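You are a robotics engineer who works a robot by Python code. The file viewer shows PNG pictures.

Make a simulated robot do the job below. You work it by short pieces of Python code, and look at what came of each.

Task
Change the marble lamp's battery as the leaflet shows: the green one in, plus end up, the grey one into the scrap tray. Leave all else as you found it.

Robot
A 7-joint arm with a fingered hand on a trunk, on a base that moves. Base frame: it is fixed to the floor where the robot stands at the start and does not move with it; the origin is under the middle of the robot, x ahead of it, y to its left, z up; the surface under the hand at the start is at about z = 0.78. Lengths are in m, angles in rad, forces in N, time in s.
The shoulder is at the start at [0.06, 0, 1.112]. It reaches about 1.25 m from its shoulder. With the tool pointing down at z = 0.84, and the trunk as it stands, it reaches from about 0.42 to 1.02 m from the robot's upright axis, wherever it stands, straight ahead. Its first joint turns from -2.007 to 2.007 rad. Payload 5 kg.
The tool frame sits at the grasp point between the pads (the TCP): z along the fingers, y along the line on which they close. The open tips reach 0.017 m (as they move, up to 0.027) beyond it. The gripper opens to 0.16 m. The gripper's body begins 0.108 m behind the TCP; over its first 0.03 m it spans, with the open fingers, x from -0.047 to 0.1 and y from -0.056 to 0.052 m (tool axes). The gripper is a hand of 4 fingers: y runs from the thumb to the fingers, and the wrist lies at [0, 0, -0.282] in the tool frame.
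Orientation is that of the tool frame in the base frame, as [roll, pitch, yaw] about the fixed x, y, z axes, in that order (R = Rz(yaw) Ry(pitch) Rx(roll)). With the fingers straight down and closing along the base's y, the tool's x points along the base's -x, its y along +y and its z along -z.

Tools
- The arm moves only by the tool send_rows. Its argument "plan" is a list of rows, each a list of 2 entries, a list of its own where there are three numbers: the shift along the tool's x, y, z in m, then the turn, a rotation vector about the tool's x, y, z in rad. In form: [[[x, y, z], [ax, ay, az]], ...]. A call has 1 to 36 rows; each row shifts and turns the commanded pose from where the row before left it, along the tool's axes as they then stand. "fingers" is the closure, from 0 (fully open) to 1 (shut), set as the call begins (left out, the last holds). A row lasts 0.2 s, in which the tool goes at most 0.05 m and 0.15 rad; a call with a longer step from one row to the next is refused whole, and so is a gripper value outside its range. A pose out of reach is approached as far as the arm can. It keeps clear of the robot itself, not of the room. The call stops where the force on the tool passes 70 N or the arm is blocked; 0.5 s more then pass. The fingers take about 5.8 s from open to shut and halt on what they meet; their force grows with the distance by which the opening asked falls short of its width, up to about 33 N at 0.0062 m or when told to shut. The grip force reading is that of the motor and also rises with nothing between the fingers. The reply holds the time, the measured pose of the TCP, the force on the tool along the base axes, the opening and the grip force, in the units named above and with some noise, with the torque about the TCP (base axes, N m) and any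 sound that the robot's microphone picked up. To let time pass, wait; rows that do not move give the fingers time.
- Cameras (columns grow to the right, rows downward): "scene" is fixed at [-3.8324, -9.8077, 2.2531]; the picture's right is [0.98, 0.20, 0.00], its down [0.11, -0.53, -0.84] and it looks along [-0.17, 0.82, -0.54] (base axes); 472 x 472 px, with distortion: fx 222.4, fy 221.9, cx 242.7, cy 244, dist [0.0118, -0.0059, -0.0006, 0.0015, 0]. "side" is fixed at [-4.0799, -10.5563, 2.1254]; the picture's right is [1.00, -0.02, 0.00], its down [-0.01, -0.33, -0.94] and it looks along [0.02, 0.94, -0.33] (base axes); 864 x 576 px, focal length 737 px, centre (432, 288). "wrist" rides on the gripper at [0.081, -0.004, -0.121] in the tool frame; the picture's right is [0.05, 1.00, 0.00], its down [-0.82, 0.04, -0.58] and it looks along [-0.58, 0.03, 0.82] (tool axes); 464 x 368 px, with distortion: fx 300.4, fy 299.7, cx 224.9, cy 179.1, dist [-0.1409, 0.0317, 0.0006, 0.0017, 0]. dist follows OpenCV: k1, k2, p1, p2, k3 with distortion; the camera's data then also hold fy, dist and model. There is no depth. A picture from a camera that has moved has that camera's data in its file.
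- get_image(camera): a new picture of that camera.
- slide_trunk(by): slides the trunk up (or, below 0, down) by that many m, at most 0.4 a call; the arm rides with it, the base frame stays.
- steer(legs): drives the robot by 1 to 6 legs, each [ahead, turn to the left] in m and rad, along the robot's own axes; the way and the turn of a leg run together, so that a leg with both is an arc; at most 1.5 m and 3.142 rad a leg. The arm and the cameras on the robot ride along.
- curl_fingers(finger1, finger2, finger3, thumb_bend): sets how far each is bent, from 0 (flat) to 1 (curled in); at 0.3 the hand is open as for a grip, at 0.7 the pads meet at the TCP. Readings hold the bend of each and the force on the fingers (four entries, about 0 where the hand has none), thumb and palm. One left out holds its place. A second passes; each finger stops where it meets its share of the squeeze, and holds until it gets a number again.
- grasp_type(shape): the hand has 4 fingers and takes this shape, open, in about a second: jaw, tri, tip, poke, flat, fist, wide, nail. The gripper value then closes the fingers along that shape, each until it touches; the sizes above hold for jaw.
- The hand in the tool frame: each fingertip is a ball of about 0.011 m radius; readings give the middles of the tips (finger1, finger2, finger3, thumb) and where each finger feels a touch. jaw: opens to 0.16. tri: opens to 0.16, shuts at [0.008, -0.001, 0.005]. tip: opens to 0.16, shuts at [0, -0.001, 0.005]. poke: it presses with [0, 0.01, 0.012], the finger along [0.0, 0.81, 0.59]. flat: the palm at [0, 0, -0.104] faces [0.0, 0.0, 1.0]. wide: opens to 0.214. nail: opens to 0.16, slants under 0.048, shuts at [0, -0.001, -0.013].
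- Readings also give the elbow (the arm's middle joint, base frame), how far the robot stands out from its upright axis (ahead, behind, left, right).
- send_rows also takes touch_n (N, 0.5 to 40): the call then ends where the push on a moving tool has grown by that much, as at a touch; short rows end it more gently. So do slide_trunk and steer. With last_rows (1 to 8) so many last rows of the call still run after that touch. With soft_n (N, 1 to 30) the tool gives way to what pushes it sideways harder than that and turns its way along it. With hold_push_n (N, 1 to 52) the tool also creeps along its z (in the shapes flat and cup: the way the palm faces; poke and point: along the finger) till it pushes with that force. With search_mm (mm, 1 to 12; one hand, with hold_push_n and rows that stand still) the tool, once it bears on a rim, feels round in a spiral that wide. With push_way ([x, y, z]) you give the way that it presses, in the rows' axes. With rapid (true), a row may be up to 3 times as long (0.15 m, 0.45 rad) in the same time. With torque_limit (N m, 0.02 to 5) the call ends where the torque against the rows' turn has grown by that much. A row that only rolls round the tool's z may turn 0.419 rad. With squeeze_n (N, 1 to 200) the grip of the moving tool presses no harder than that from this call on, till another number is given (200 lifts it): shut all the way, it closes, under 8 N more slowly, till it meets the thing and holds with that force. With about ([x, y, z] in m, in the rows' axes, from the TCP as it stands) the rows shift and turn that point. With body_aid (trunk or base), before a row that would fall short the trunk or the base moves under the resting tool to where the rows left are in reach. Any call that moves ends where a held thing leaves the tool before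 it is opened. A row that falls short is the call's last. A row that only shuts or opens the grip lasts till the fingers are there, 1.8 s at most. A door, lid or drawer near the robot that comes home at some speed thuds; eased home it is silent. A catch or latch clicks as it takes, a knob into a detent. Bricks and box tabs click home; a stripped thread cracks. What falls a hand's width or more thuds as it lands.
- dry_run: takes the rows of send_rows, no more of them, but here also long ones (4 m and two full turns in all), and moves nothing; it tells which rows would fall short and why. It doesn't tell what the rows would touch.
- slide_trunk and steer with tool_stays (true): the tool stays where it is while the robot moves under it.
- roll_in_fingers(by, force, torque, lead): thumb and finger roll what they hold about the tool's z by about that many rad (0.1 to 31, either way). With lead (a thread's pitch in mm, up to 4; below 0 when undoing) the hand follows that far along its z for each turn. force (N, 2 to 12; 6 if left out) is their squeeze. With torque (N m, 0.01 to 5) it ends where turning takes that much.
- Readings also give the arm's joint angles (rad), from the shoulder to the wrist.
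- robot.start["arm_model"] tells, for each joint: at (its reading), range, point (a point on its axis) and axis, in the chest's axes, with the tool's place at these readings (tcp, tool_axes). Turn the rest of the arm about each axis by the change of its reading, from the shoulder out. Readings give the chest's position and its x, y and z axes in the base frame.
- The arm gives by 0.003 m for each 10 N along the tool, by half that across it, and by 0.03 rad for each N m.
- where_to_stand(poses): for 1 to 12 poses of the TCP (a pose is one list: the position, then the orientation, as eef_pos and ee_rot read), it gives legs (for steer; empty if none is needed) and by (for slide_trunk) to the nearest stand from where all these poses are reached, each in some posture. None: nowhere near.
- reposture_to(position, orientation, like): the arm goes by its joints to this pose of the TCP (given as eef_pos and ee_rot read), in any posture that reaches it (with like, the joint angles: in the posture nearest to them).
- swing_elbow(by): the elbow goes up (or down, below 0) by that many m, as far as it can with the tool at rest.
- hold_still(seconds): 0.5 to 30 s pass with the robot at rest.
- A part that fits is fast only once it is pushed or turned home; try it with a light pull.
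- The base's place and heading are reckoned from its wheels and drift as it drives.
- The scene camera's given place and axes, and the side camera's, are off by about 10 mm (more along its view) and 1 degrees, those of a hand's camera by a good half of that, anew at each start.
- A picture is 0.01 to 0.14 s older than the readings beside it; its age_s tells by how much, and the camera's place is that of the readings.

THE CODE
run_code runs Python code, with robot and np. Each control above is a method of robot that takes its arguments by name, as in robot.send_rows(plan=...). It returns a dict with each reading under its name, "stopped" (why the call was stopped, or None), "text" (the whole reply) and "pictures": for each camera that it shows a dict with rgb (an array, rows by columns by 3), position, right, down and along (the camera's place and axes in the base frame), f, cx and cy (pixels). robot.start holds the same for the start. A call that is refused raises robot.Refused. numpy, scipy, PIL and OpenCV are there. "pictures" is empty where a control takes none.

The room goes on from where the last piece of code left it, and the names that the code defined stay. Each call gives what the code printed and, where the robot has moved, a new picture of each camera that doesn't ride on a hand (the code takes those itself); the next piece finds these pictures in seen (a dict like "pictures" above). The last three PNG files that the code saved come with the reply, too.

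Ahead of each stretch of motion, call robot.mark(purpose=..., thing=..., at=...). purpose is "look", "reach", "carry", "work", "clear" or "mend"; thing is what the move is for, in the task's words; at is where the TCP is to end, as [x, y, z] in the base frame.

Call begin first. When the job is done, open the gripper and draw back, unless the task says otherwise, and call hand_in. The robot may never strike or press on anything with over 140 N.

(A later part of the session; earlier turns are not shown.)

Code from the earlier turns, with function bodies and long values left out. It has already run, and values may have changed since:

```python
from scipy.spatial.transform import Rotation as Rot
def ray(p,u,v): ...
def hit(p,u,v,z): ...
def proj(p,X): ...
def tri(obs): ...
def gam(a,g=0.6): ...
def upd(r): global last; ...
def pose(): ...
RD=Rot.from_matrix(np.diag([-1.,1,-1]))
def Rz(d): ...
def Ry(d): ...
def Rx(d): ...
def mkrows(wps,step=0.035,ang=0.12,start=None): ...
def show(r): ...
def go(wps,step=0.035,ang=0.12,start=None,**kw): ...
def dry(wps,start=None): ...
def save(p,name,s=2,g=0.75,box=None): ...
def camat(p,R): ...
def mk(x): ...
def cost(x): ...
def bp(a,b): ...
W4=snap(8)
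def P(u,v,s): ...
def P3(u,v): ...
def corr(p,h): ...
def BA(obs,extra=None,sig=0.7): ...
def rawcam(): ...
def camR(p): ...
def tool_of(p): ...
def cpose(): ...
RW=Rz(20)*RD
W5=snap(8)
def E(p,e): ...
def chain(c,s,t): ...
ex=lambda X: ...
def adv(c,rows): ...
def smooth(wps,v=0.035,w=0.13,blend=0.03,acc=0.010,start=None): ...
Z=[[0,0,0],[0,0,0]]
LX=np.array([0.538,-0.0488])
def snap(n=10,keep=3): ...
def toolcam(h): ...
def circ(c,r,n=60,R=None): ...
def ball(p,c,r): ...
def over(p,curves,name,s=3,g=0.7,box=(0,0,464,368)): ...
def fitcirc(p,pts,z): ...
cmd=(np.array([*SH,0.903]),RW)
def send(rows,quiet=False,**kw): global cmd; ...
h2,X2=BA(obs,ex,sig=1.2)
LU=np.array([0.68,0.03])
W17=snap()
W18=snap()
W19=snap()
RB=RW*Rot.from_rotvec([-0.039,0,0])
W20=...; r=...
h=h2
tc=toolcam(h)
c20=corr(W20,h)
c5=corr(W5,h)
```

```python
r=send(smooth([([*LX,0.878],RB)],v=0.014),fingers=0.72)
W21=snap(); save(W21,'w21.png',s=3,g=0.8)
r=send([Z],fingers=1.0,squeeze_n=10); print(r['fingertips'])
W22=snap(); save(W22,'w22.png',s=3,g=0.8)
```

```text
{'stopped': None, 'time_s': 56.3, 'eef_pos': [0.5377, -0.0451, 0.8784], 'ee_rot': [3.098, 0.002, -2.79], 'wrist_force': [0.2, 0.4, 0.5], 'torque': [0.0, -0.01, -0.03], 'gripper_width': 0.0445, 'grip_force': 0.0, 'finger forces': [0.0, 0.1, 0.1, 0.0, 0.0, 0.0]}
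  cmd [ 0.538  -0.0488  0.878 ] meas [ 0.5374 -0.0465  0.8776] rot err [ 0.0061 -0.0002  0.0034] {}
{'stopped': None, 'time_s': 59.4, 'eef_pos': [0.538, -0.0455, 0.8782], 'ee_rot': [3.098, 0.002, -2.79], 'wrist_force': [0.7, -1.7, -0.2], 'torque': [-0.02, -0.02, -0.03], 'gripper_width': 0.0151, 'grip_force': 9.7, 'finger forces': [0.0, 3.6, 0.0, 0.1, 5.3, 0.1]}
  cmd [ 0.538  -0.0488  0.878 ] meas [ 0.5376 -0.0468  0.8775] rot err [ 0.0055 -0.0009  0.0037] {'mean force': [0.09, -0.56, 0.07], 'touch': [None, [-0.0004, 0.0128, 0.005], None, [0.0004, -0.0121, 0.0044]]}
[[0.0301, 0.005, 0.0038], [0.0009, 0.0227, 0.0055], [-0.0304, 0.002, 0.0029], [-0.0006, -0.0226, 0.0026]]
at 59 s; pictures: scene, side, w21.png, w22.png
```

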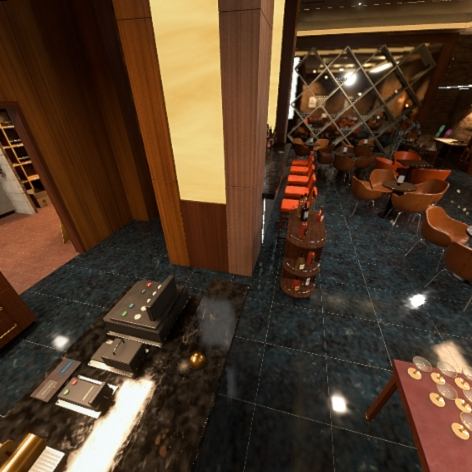

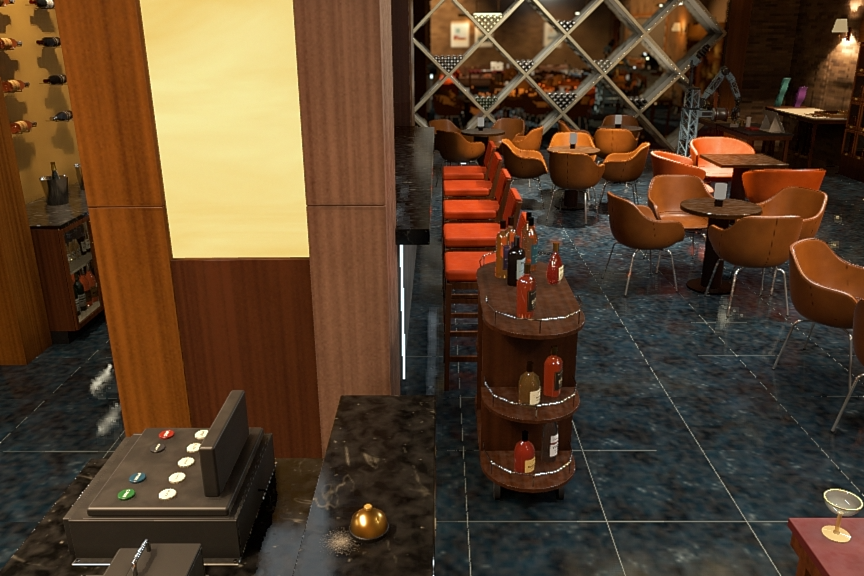

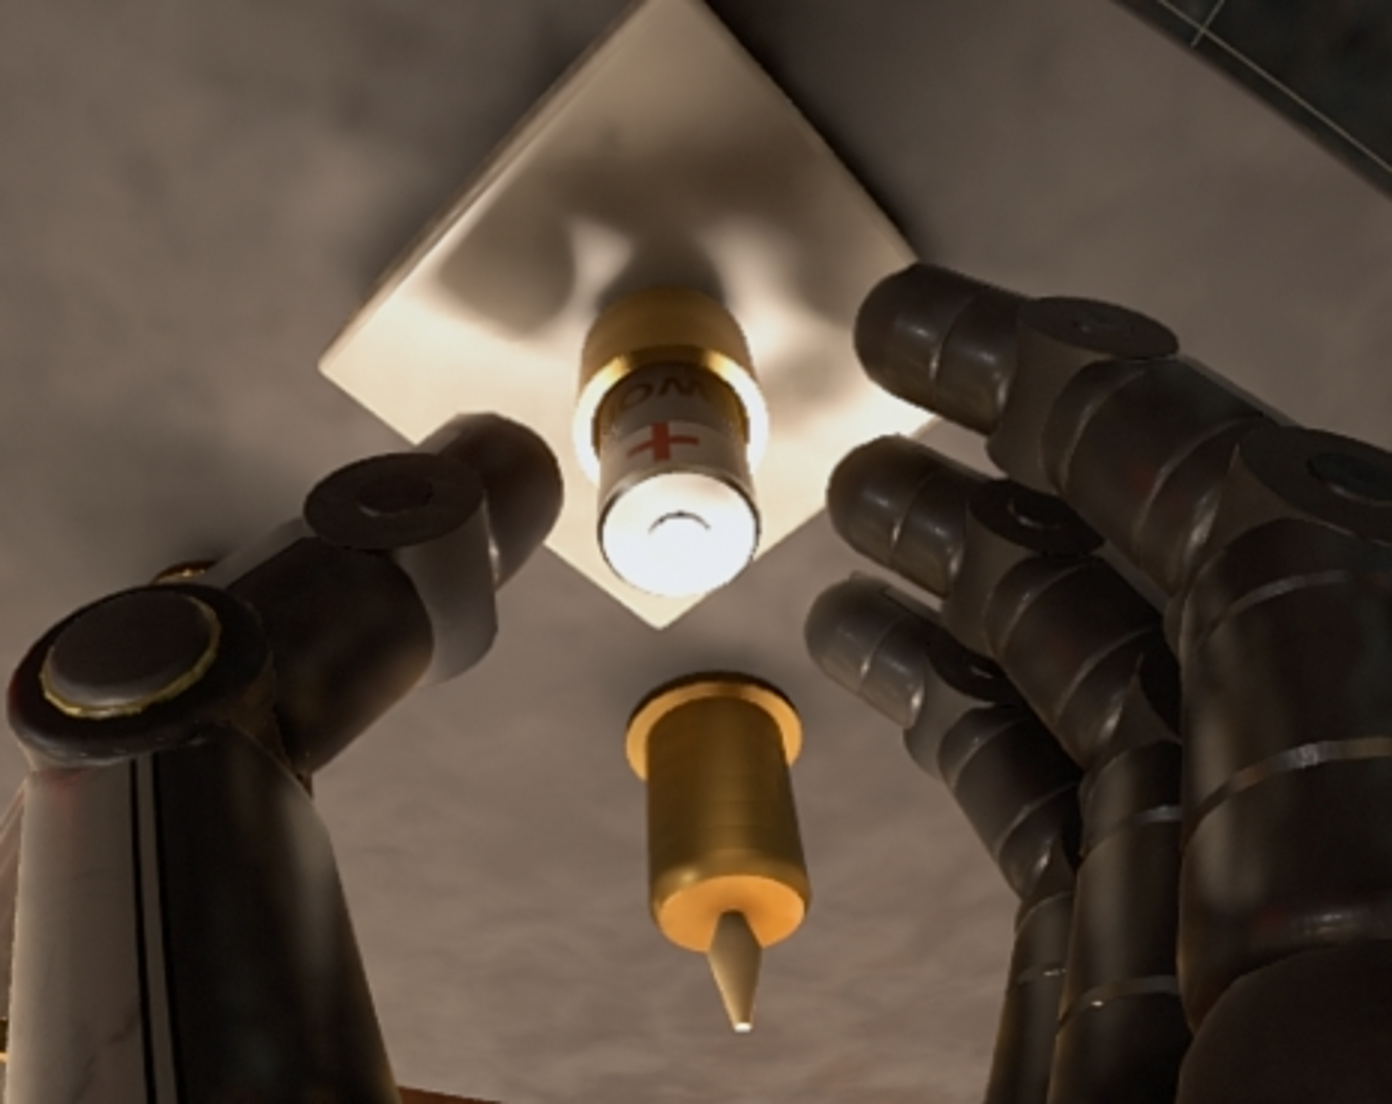

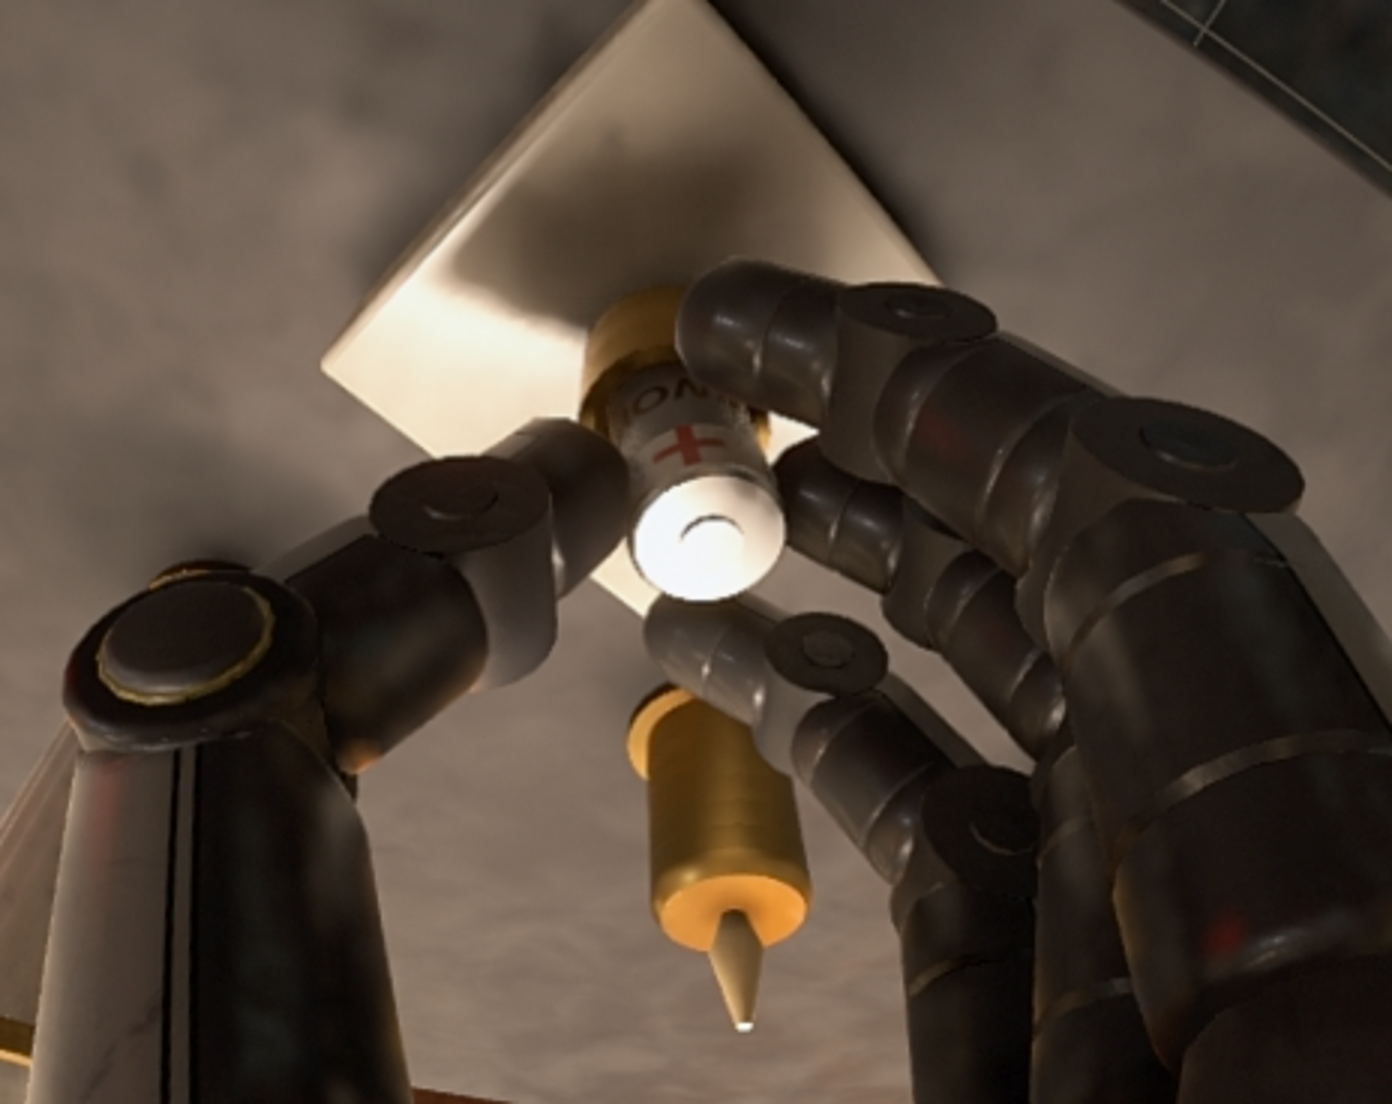

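```python
c4=corr(W4,h)
tr=np.array([hit(c4,*P(u,v,3),0.808) for u,v in [(675,735),(864,695),(900,853),(736,884)]]); print(tr,tr.mean(0))
print([hit(c4,*P(u,v,3),0.779) for u,v in [(680,695),(853,660)]])
TR=tr.mean(0)[:2]
robot.mark(purpose='carry',thing='grey battery',at=[*TR,0.842])
r=send([[[0,-0.001,0],[0,0,0]]]*3+smooth([([cmd[0][0],cmd[0][1],0.94],RB)],v=0.012,acc=0.005),fingers=1.0,squeeze_n=24)
W23=snap(); save(W23,'w23.png',s=3,g=0.8); print(r['fingertips'])
```

```text
[[ 0.5557 -0.3583  0.808 ]
 [ 0.6736 -0.3394  0.808 ]
 [ 0.6991 -0.5085  0.808 ]
 [ 0.578  -0.5287  0.808 ]] [ 0.6266 -0.4337  0.808 ]
[array([ 0.5598, -0.3528,  0.779 ]), array([ 0.6715, -0.3374,  0.779 ])]
{'stopped': None, 'time_s': 62.0, 'eef_pos': [0.5385, -0.0498, 0.9389], 'ee_rot': [3.098, 0.004, -2.79], 'wrist_force': [-0.1, 0.0, -0.5], 'torque': [0.04, -0.02, 0.03], 'gripper_width': 0.0058, 'grip_force': 23.9, 'finger forces': [0.1, 13.4, 0.0, 0.1, 13.4, 0.0]}
  cmd [ 0.539  -0.0516  0.9399] meas [ 0.5374 -0.0502  0.9404] rot err [ 0.0071 -0.001   0.0023] {'touch': [None, [-0.0004, 0.0159, 0.0059], None, [-0.0008, -0.0089, 0.0033]]}
[[0.0303, -0.0051, 0.0012], [-0.0009, 0.0222, 0.0072], [-0.0304, -0.0077, 0.0015], [0.0003, -0.0156, 0.0025]]
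at 62 s; pictures: scene, side, w23.png
```

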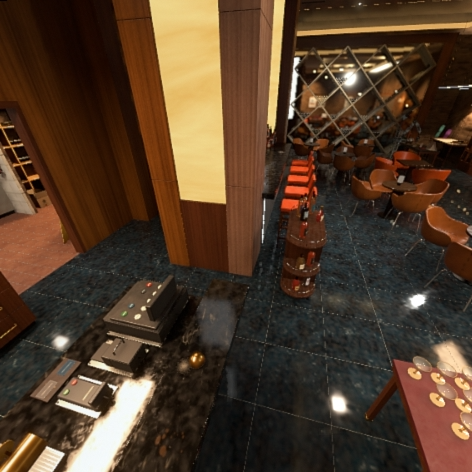

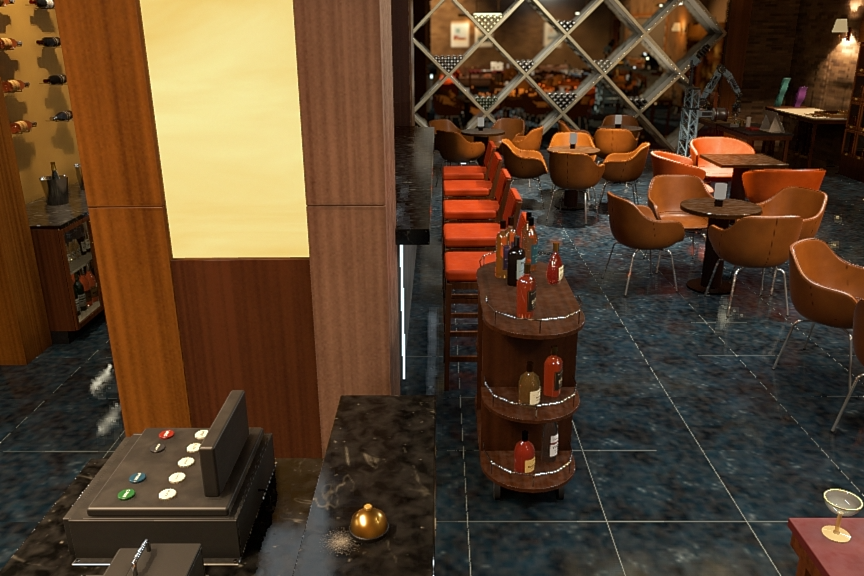

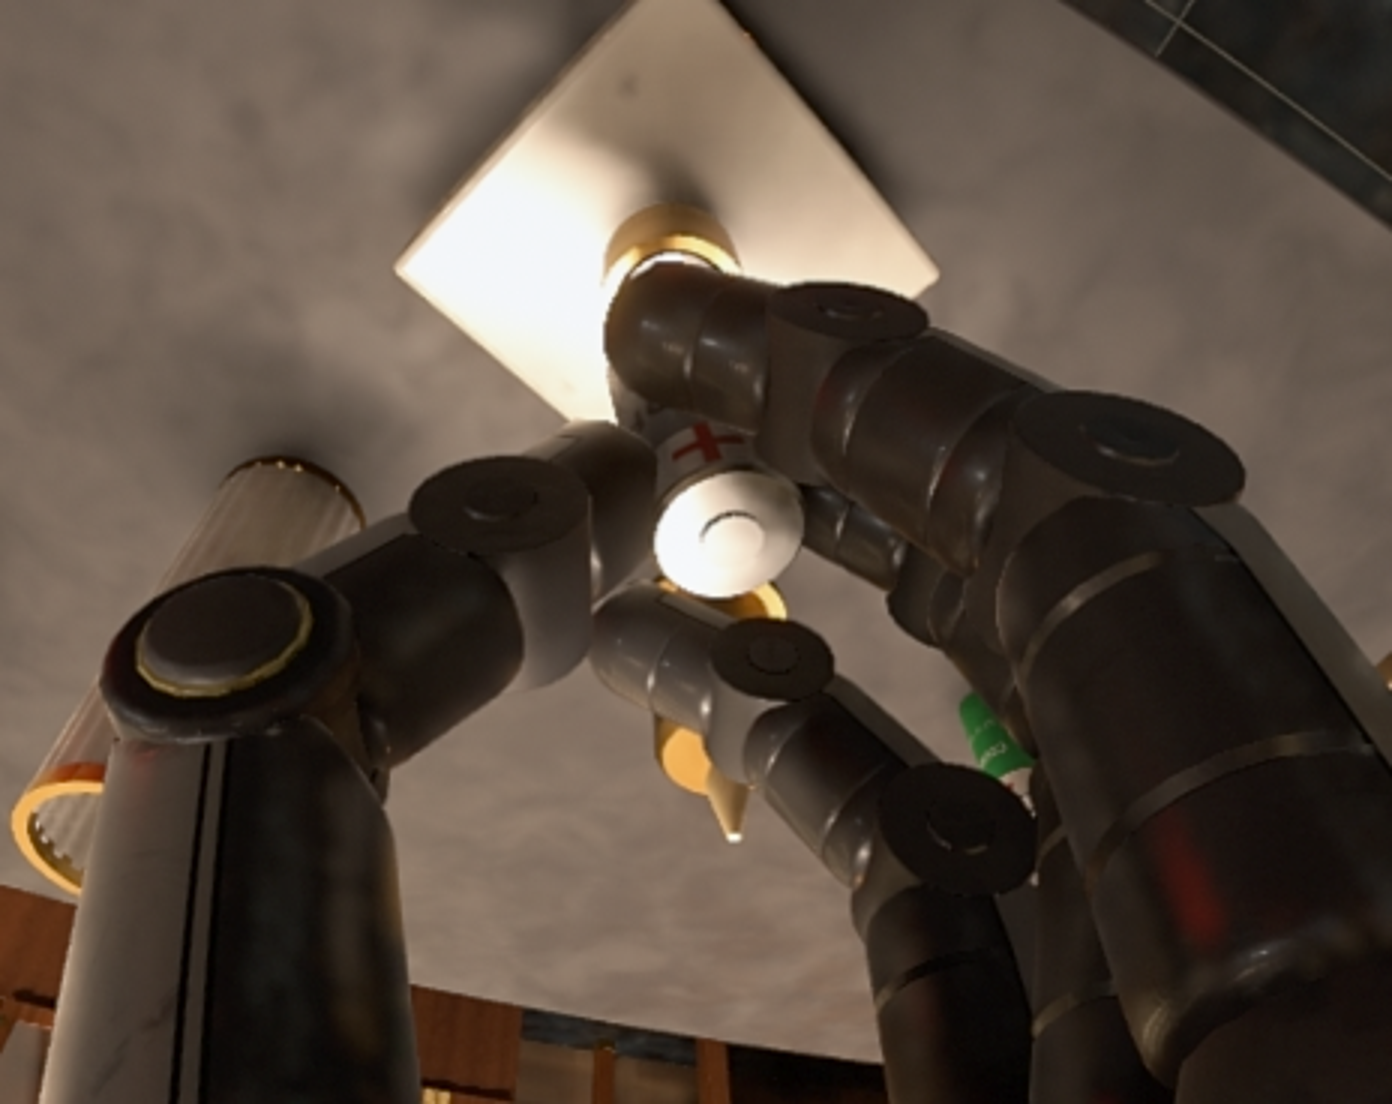

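```python
RB2=Rz(5)*RD*Rot.from_rotvec([-0.125,0,0])
TR=np.array([0.624,-0.425])
r=send(smooth([([0.545,-0.2,0.955],RB2),([*TR,0.94],RB2),([*TR,0.865],RB2)],v=0.035,blend=0.06))
W24=snap(); save(W24,'w24.png',s=3,g=0.8); print(r['fingertips'])
```

```text
{'stopped': None, 'time_s': 65.8, 'eef_pos': [0.6206, -0.4219, 0.8641], 'ee_rot': [3.014, -0.002, -3.056], 'wrist_force': [0.4, 0.1, -1.2], 'torque': [-0.01, -0.02, 0.01], 'gripper_width': 0.0048, 'grip_force': 23.5, 'finger forces': [0.0, 14.8, 0.0, 0.0, 14.9, 0.1]}
  cmd [ 0.624 -0.425  0.865] meas [ 0.6207 -0.4228  0.8633] rot err [ 0.003   0.0015 -0.0024] {'touch': [None, [-0.0002, 0.0156, 0.0059], None, [0.0002, -0.0101, 0.0041]]}
[[0.0301, -0.0059, 0.0012], [0.0, 0.0224, 0.0073], [-0.0304, -0.0077, 0.0015], [0.0003, -0.0156, 0.0025]]
at 66 s; pictures: scene, side, w24.png
```

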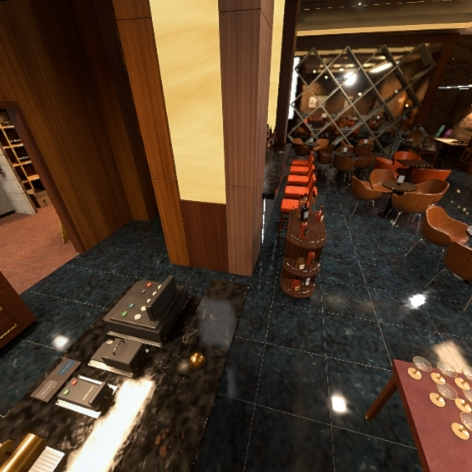

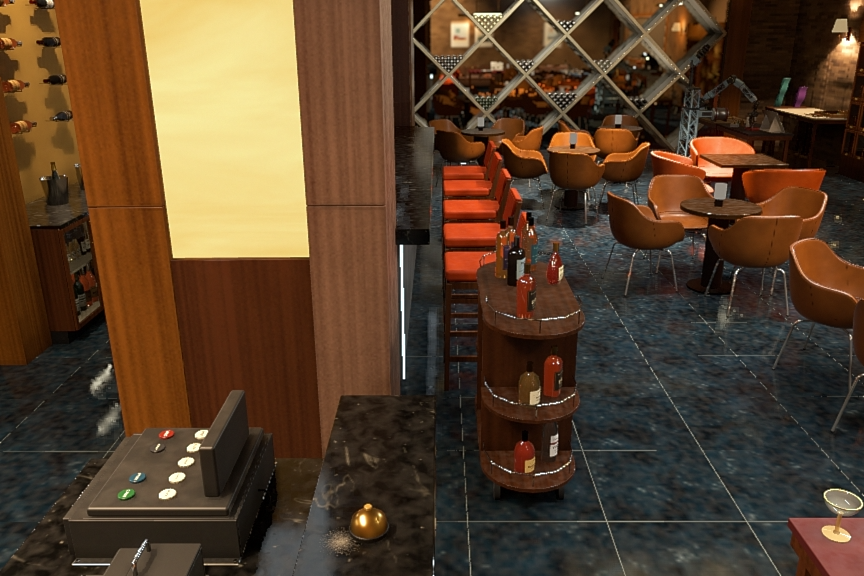

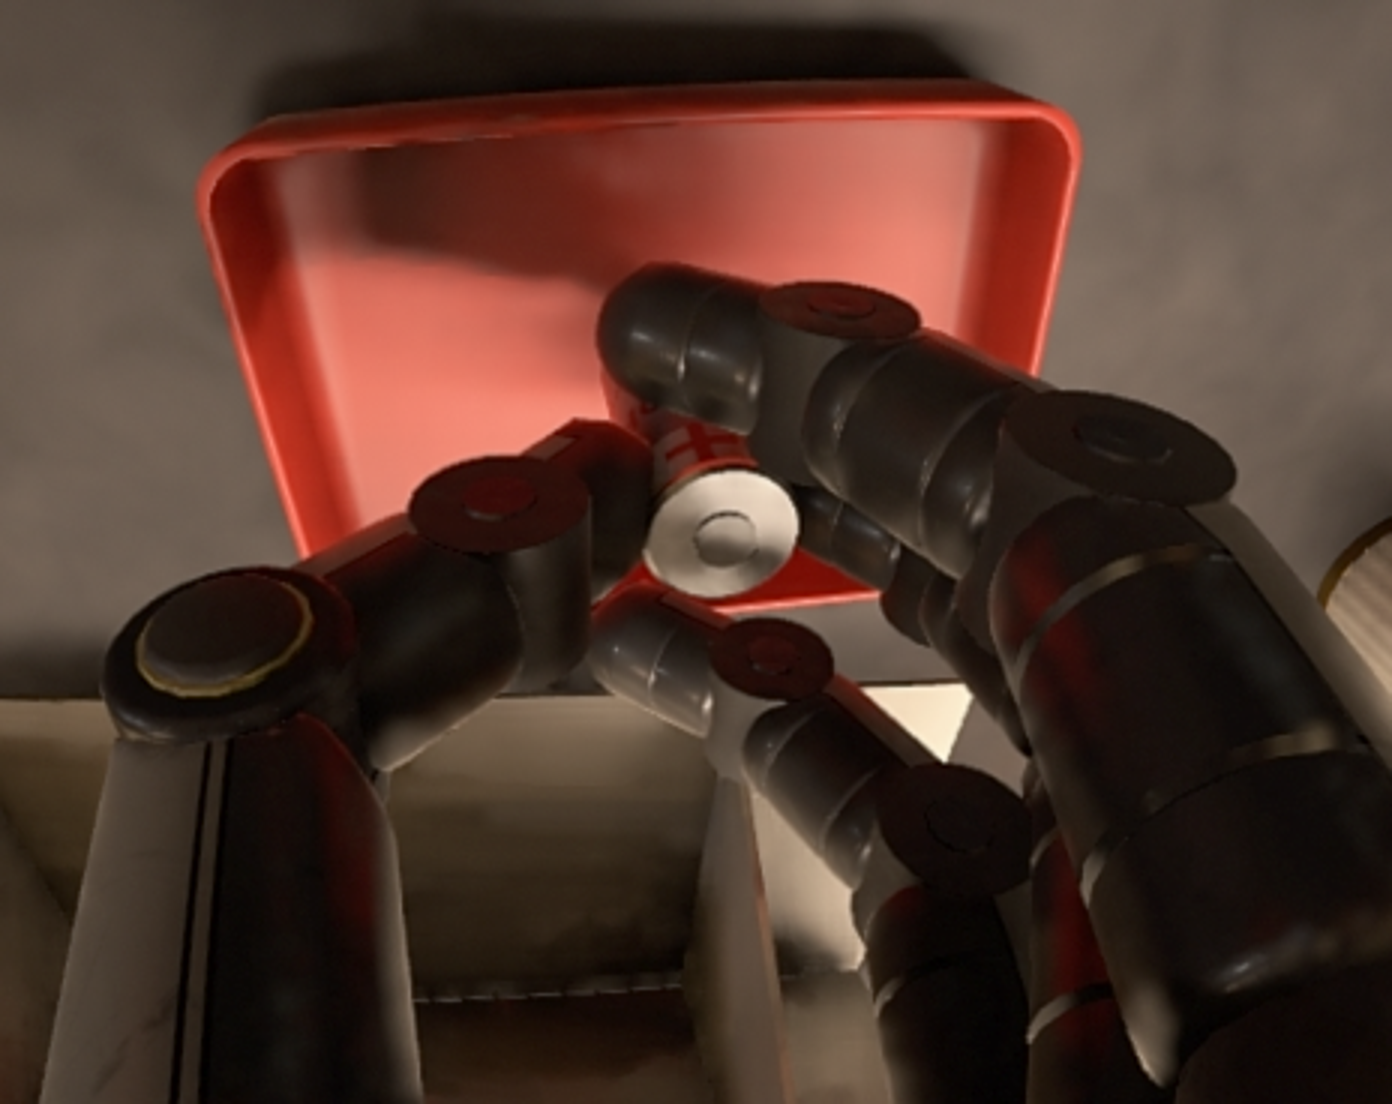

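```python
def down(d): return [cmd[1].inv().apply([0,0,-d]).tolist(),[0,0,0]]
r=send([down(0.004)]*3+[down(0.002)]*11,touch_n=2.5)
W25=snap(); save(W25,'w25.png',s=2,g=0.8)
```

```text
{'stopped': "stopped in row 11: the force on the tool changed by as much as was asked; the commanded pose now lies on the row's line, as far along as the tool got", 'time_s': 68.4, 'eef_pos': [0.6232, -0.4221, 0.8412], 'ee_rot': [3.014, 0.001, -3.056], 'wrist_force': [0.6, 0.2, 1.8], 'torque': [0.0, -0.03, 0.02], 'gripper_width': 0.0046, 'grip_force': 23.7, 'finger forces': [0.1, 16.0, 0.0, 0.0, 15.9, 0.0]}
  cmd [ 0.624  -0.425   0.8412] meas [ 0.6234 -0.4236  0.8422] rot err [ 0.0016 -0.0013 -0.0021] {'touch': [None, [0.0002, 0.0135, 0.0057], None, [-0.0005, -0.0107, 0.0038]]}
at 68 s; pictures: scene, side, w25.png
```

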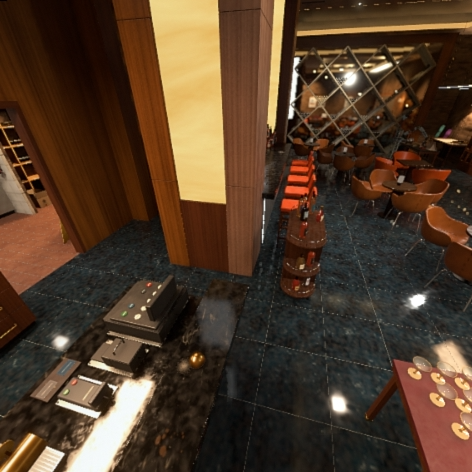

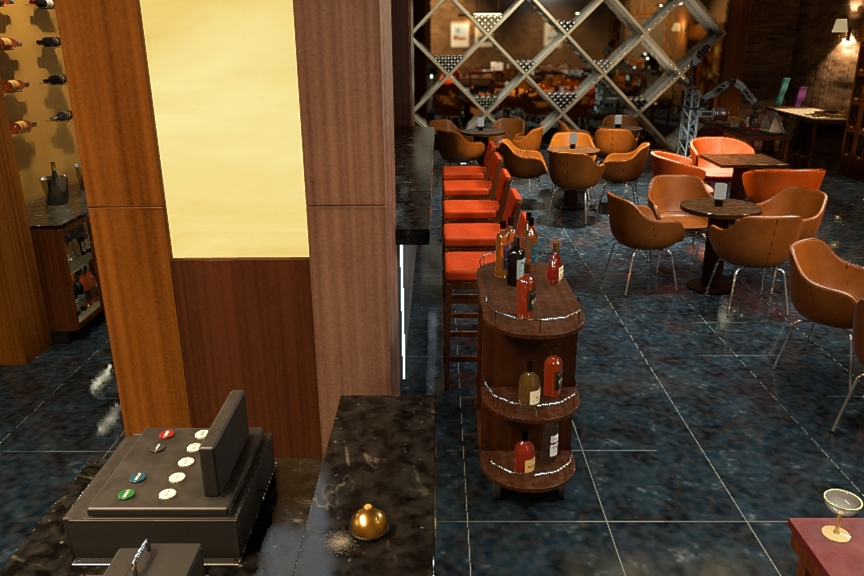

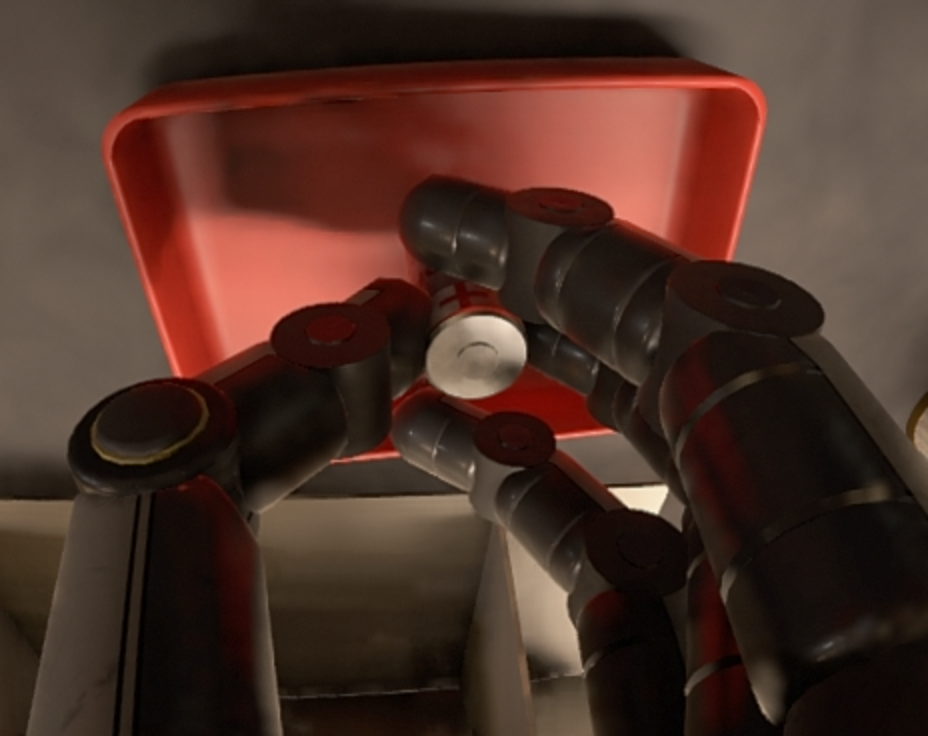

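```python
robot.mark(purpose='clear',thing='grey battery',at=[0.62,-0.415,0.93])
r=send([Z],fingers=0.66); print(r['fingertips'])
if max(r['finger forces'])<0.5 and r['gripper_width']>0.04:
    r=send(smooth([([*TR,0.89],RB2),([0.62,-0.41,0.94],Rz(8)*RD*Rot.from_rotvec([-0.1,0,0]))],v=0.03))
    W26=snap(); save(W26,'w26.png',s=2,g=0.8)
    GB=np.array([0.686,0.170])
    robot.mark(purpose='reach',thing='green battery',at=[*GB,0.836])
    r=upd(robot.grasp_type(shape='tip')); print(r['text'])
    W27=snap(); save(W27,'w27.png',s=2,g=0.8)
```

```text
{'stopped': None, 'time_s': 70.5, 'eef_pos': [0.6232, -0.4222, 0.8408], 'ee_rot': [3.014, 0.001, -3.056], 'wrist_force': [0.2, 0.0, -0.7], 'torque': [-0.01, 0.01, -0.02], 'gripper_width': 0.056, 'grip_force': 0.2, 'finger forces': [0.0, 0.0, 0.1, 0.0, 0.1, 0.0]}
  cmd [ 0.624  -0.425   0.8412] meas [ 0.6234 -0.4236  0.8418] rot err [ 0.0013 -0.0014 -0.0021] {'mean force': [0.24, -0.1, 0.73]}
[[0.0296, 0.0384, 0.0059], [0.0002, 0.0409, 0.0064], [-0.03, 0.0368, 0.0072], [0.0005, -0.0407, 0.0043]]
{'stopped': None, 'time_s': 72.4, 'eef_pos': [0.6192, -0.4068, 0.9401], 'ee_rot': [3.036, -0.001, -3.005], 'wrist_force': [0.6, 0.0, 0.8], 'torque': [-0.03, 0.0, -0.01], 'gripper_width': 0.0551, 'grip_force': 0.0, 'finger forces': [0.1, 0.0, 0.0, 0.0, 0.0, 0.0]}
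  cmd [ 0.62 -0.41  0.94] meas [ 0.6185 -0.4097  0.9412] rot err [ 0.0056  0.0003 -0.0007] {}
time_s: 73.3
eef_pos: [0.6192, -0.4067, 0.9398]
ee_rot: [3.034, -0.001, -3.005]
wrist_force: [-0.4, 0.4, 0.3]
torque: [-0.01, 0.0, -0.04]
gripper_width: 0.1593
grip_force: 0.1
shape: tip
bend: [0.07, 0.31, 0.08, 0.31]
finger forces: [0.0, 0.1, 0.1, 0.0, 0.1, 0.1]
fingertips: [[0.0298, 0.1193, -0.0101], [-0.0002, 0.0885, 0.0067], [-0.03, 0.1183, -0.0108], [0.0004, -0.0904, 0.0046]]
joint angles: [0.799, 0.651, 0.197, 1.635, -0.052, 0.941, -2.313]
elbow: [0.3016, -0.2337, 1.486]
trunk travel left (down, up): [-0.468, 0.522]
robot x, y, heading: [-0.0013, -0.0018, -0.0]
stands out: [0.691, 0.31, 0.35, 0.513]
chest position: [0.0011, 0.0004, 1.113]
chest axes: [[1.0, 0.0, -0.0001], [0.0, 1.0, 0.0001], [0.0001, -0.0001, 1.0]]
at 73 s; pictures: scene, side, w26.png, w27.png
```

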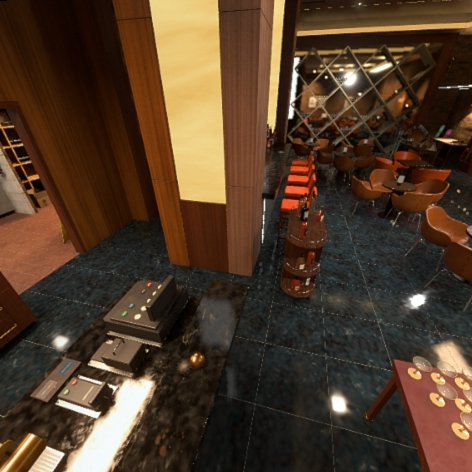

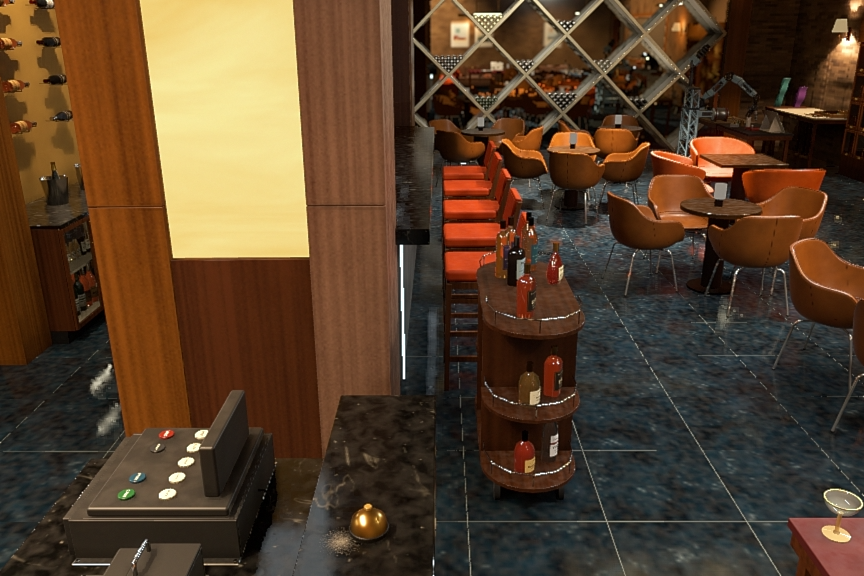

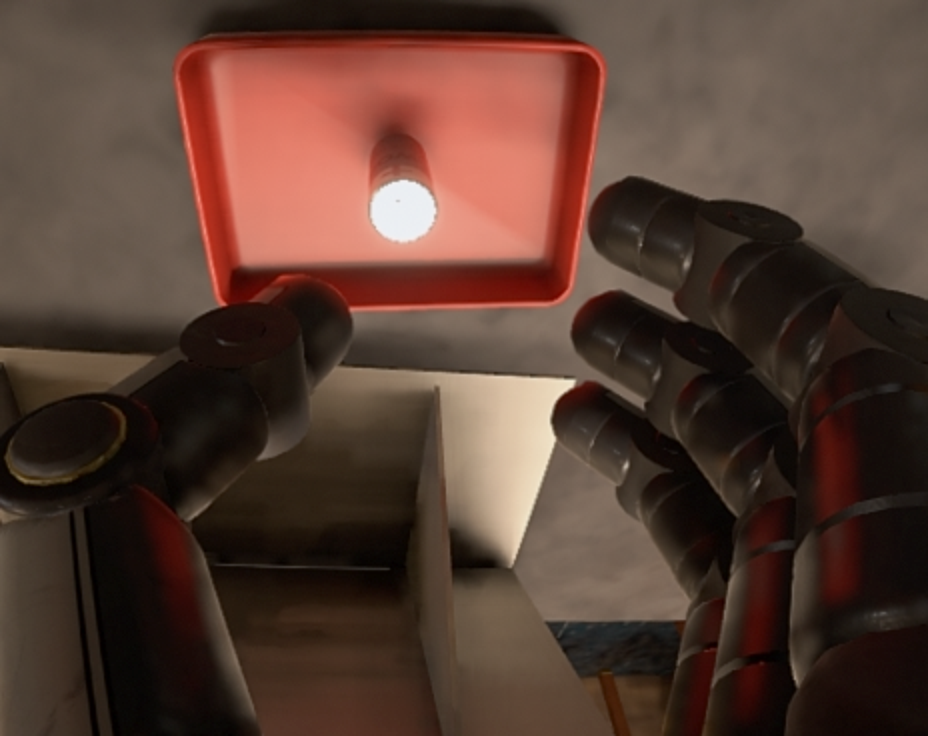

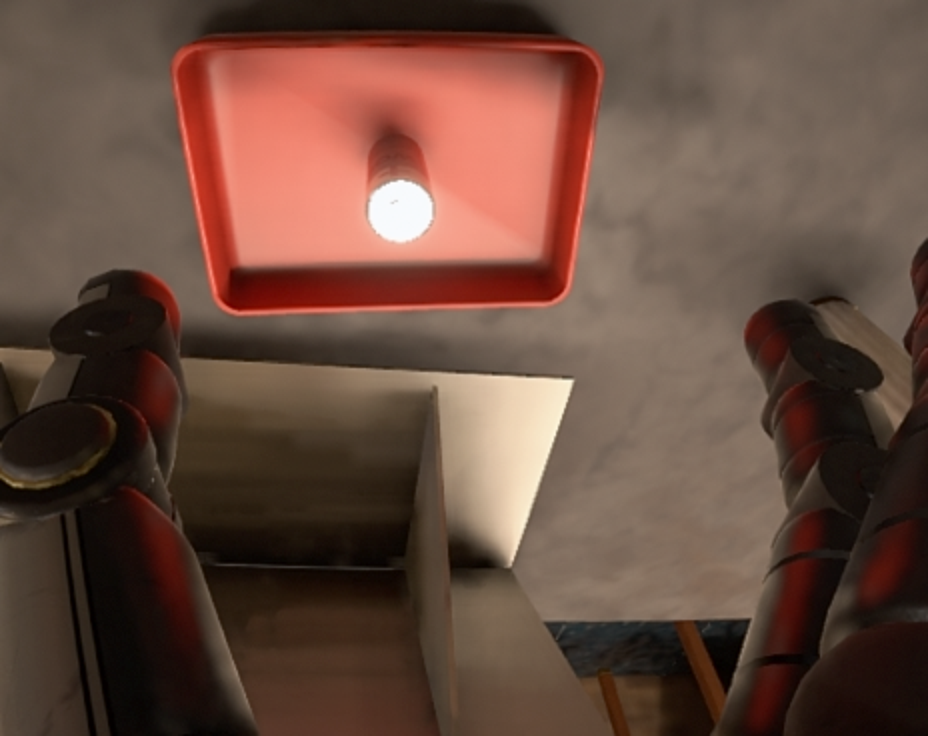

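```python
RB=RW*Rot.from_rotvec([-0.045,0,0])
G0=np.array([0.686,0.169])
r=send(smooth([([0.61,-0.30,0.985],RB),([0.64,-0.03,0.985],RB),([*G0,0.965],RB),([*G0,0.885],RB)],v=0.042,blend=0.06)+[Z],fingers=0.66,squeeze_n=8)
W28=snap(); save(W28,'w28.png',s=3,g=0.8); print(r['fingertips'])
```

```text
{'stopped': None, 'time_s': 77.7, 'eef_pos': [0.684, 0.1703, 0.8855], 'ee_rot': [3.092, -0.003, -2.79], 'wrist_force': [0.1, -0.4, -0.4], 'torque': [0.01, 0.01, -0.03], 'gripper_width': 0.0536, 'grip_force': 0.0, 'finger forces': [0.0, 0.0, 0.0, 0.0, 0.0, 0.0]}
  cmd [0.686 0.169 0.885] meas [0.6854 0.1688 0.8873] rot err [0.0032 0.0047 0.0033] {}
[[0.0307, 0.1252, -0.0146], [-0.0001, 0.0368, 0.0064], [-0.0296, 0.1239, -0.0143], [-0.0001, -0.0396, 0.0039]]
at 78 s; pictures: scene, side, w28.png
```

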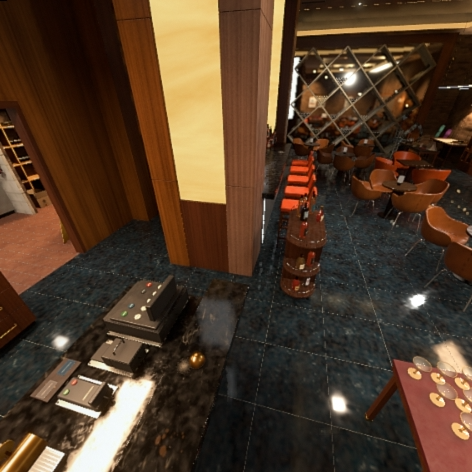

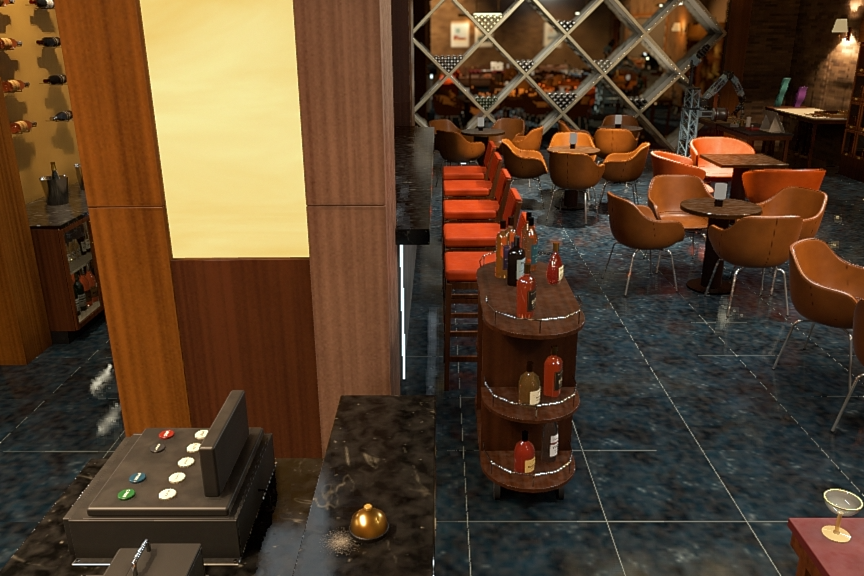

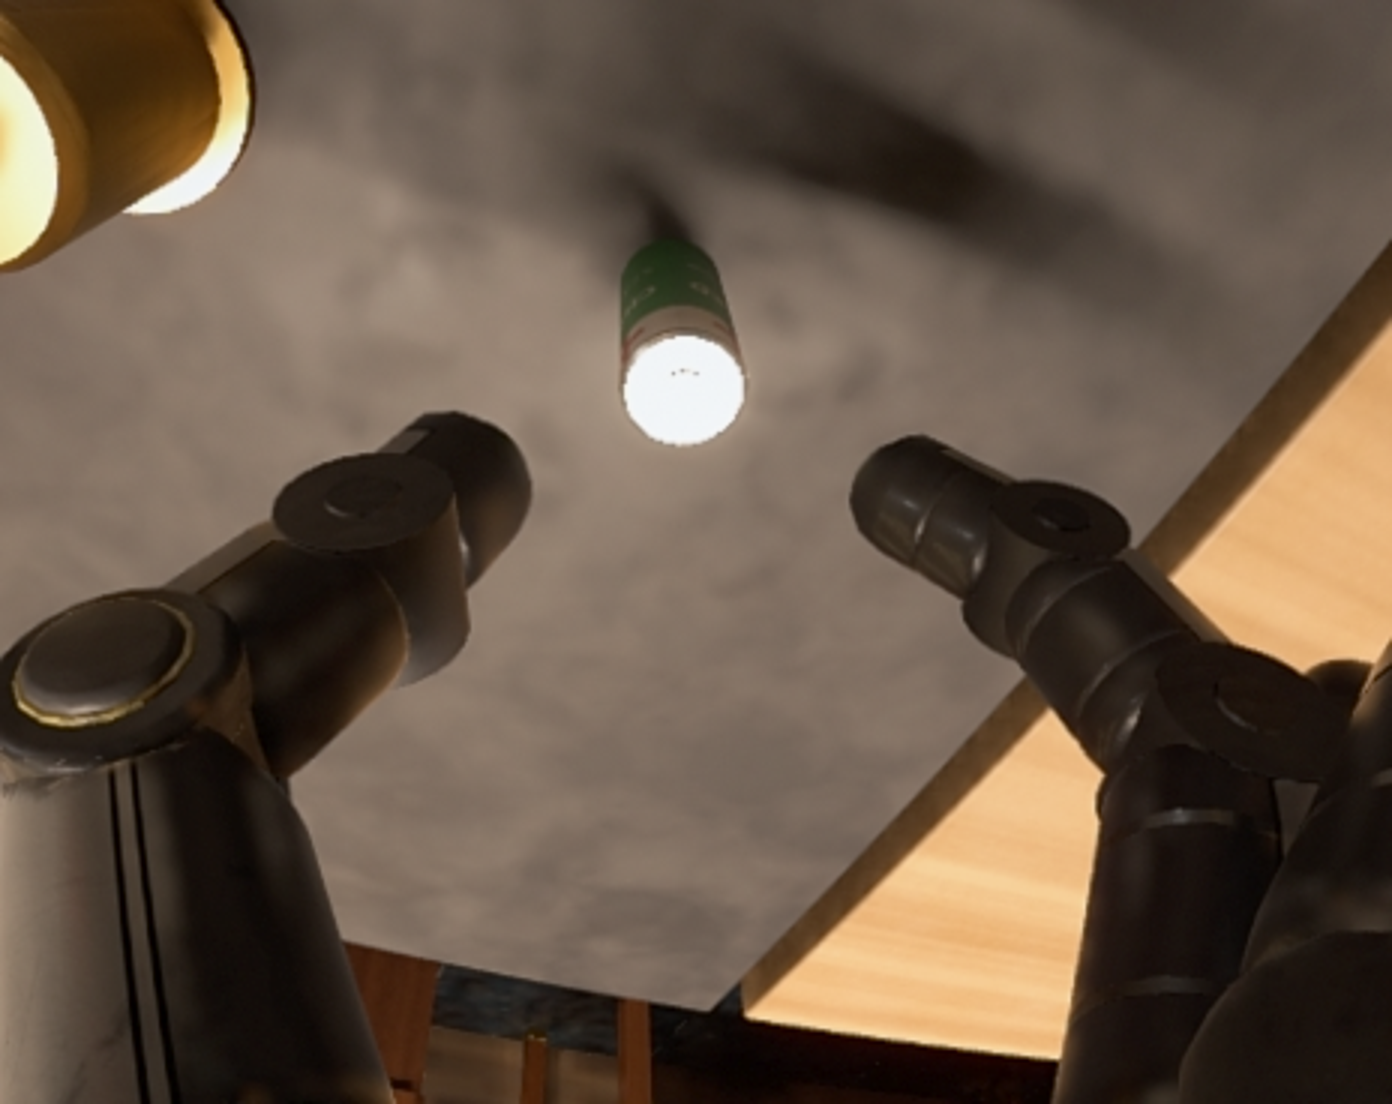

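```python
def fitr(p,pts,r,z0):
    from scipy.optimize import brentq
    z=brentq(lambda z:fitcirc(p,pts,z)[0][2]-r,z0-0.03,z0+0.03); return np.r_[fitcirc(p,pts,z)[0][:2],z]
def PP(l,s=3): return [P(u,v,s) for u,v in l]
g28=PP([(622,388),(746,388),(684,332),(684,444)])
print('grey W20',fitr(tc,PP([(609,402),(738,402),(673,347),(673,460)]),0.0128,0.04))
print('grey W21',fitr(tc,PP([(598,532),(761,532),(680,467),(680,598)]),0.0128,0.0))
print('grey W22',fitr(tc,PP([(629,540),(789,535),(709,471),(709,601)]),0.0128,0.0))
print('green',fitr(tc,g28,0.0128,0.04))
c28=corr(W28,h); print(fitcirc(c28,g28,0.8435),fitcirc(c28,PP([(621,285),(718,280),(668,238)]),0.7785))
print(fitcirc(corr(W21,h),PP([(598,532),(761,532),(680,467),(680,598)]),0.8835),tool_of(W21)[0])
```

```text
grey W20 [ 0.0005 -0.0037  0.0396]
grey W21 [ 0.001  -0.0028 -0.0061]
grey W22 [-0.0002  0.002  -0.0051]
green [ 0.0008 -0.0016  0.0461]
(array([0.6832, 0.1685, 0.0126]), np.float64(2.728551195242679e-06)) (array([0.6842, 0.169 , 0.0129]), np.float64(3.779962454153463e-15))
(array([ 0.5375, -0.0496,  0.0128]), np.float64(7.731910271160242e-05)) [ 0.5374 -0.0465  0.8776]
at 78 s; pictures: none, as the robot has not moved
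```

```python
G1=G0+RW.apply([0.0007,0.001,0])[:2]
r=send(smooth([([*G1,0.837],RB)],v=0.014),fingers=0.76)
W29=snap(); save(W29,'w29.png',s=3,g=0.8); print(r['fingertips'])
```

```text
{'stopped': None, 'time_s': 79.2, 'eef_pos': [0.6845, 0.1724, 0.8359], 'ee_rot': [3.091, -0.002, -2.793], 'wrist_force': [-0.3, 1.0, -0.3], 'torque': [0.0, -0.03, -0.03], 'gripper_width': 0.0374, 'grip_force': 0.0, 'finger forces': [0.1, 0.1, 0.0, 0.0, 0.0, 0.0]}
  cmd [0.685  0.1697 0.837 ] meas [0.6844 0.1714 0.8377] rot err [0.0029 0.003  0.0024] {}
[[0.0305, 0.1241, -0.0136], [0.0004, 0.0282, 0.0064], [-0.0296, 0.1239, -0.0143], [-0.0001, -0.0321, 0.0046]]
at 79 s; pictures: scene, side, w29.png
```

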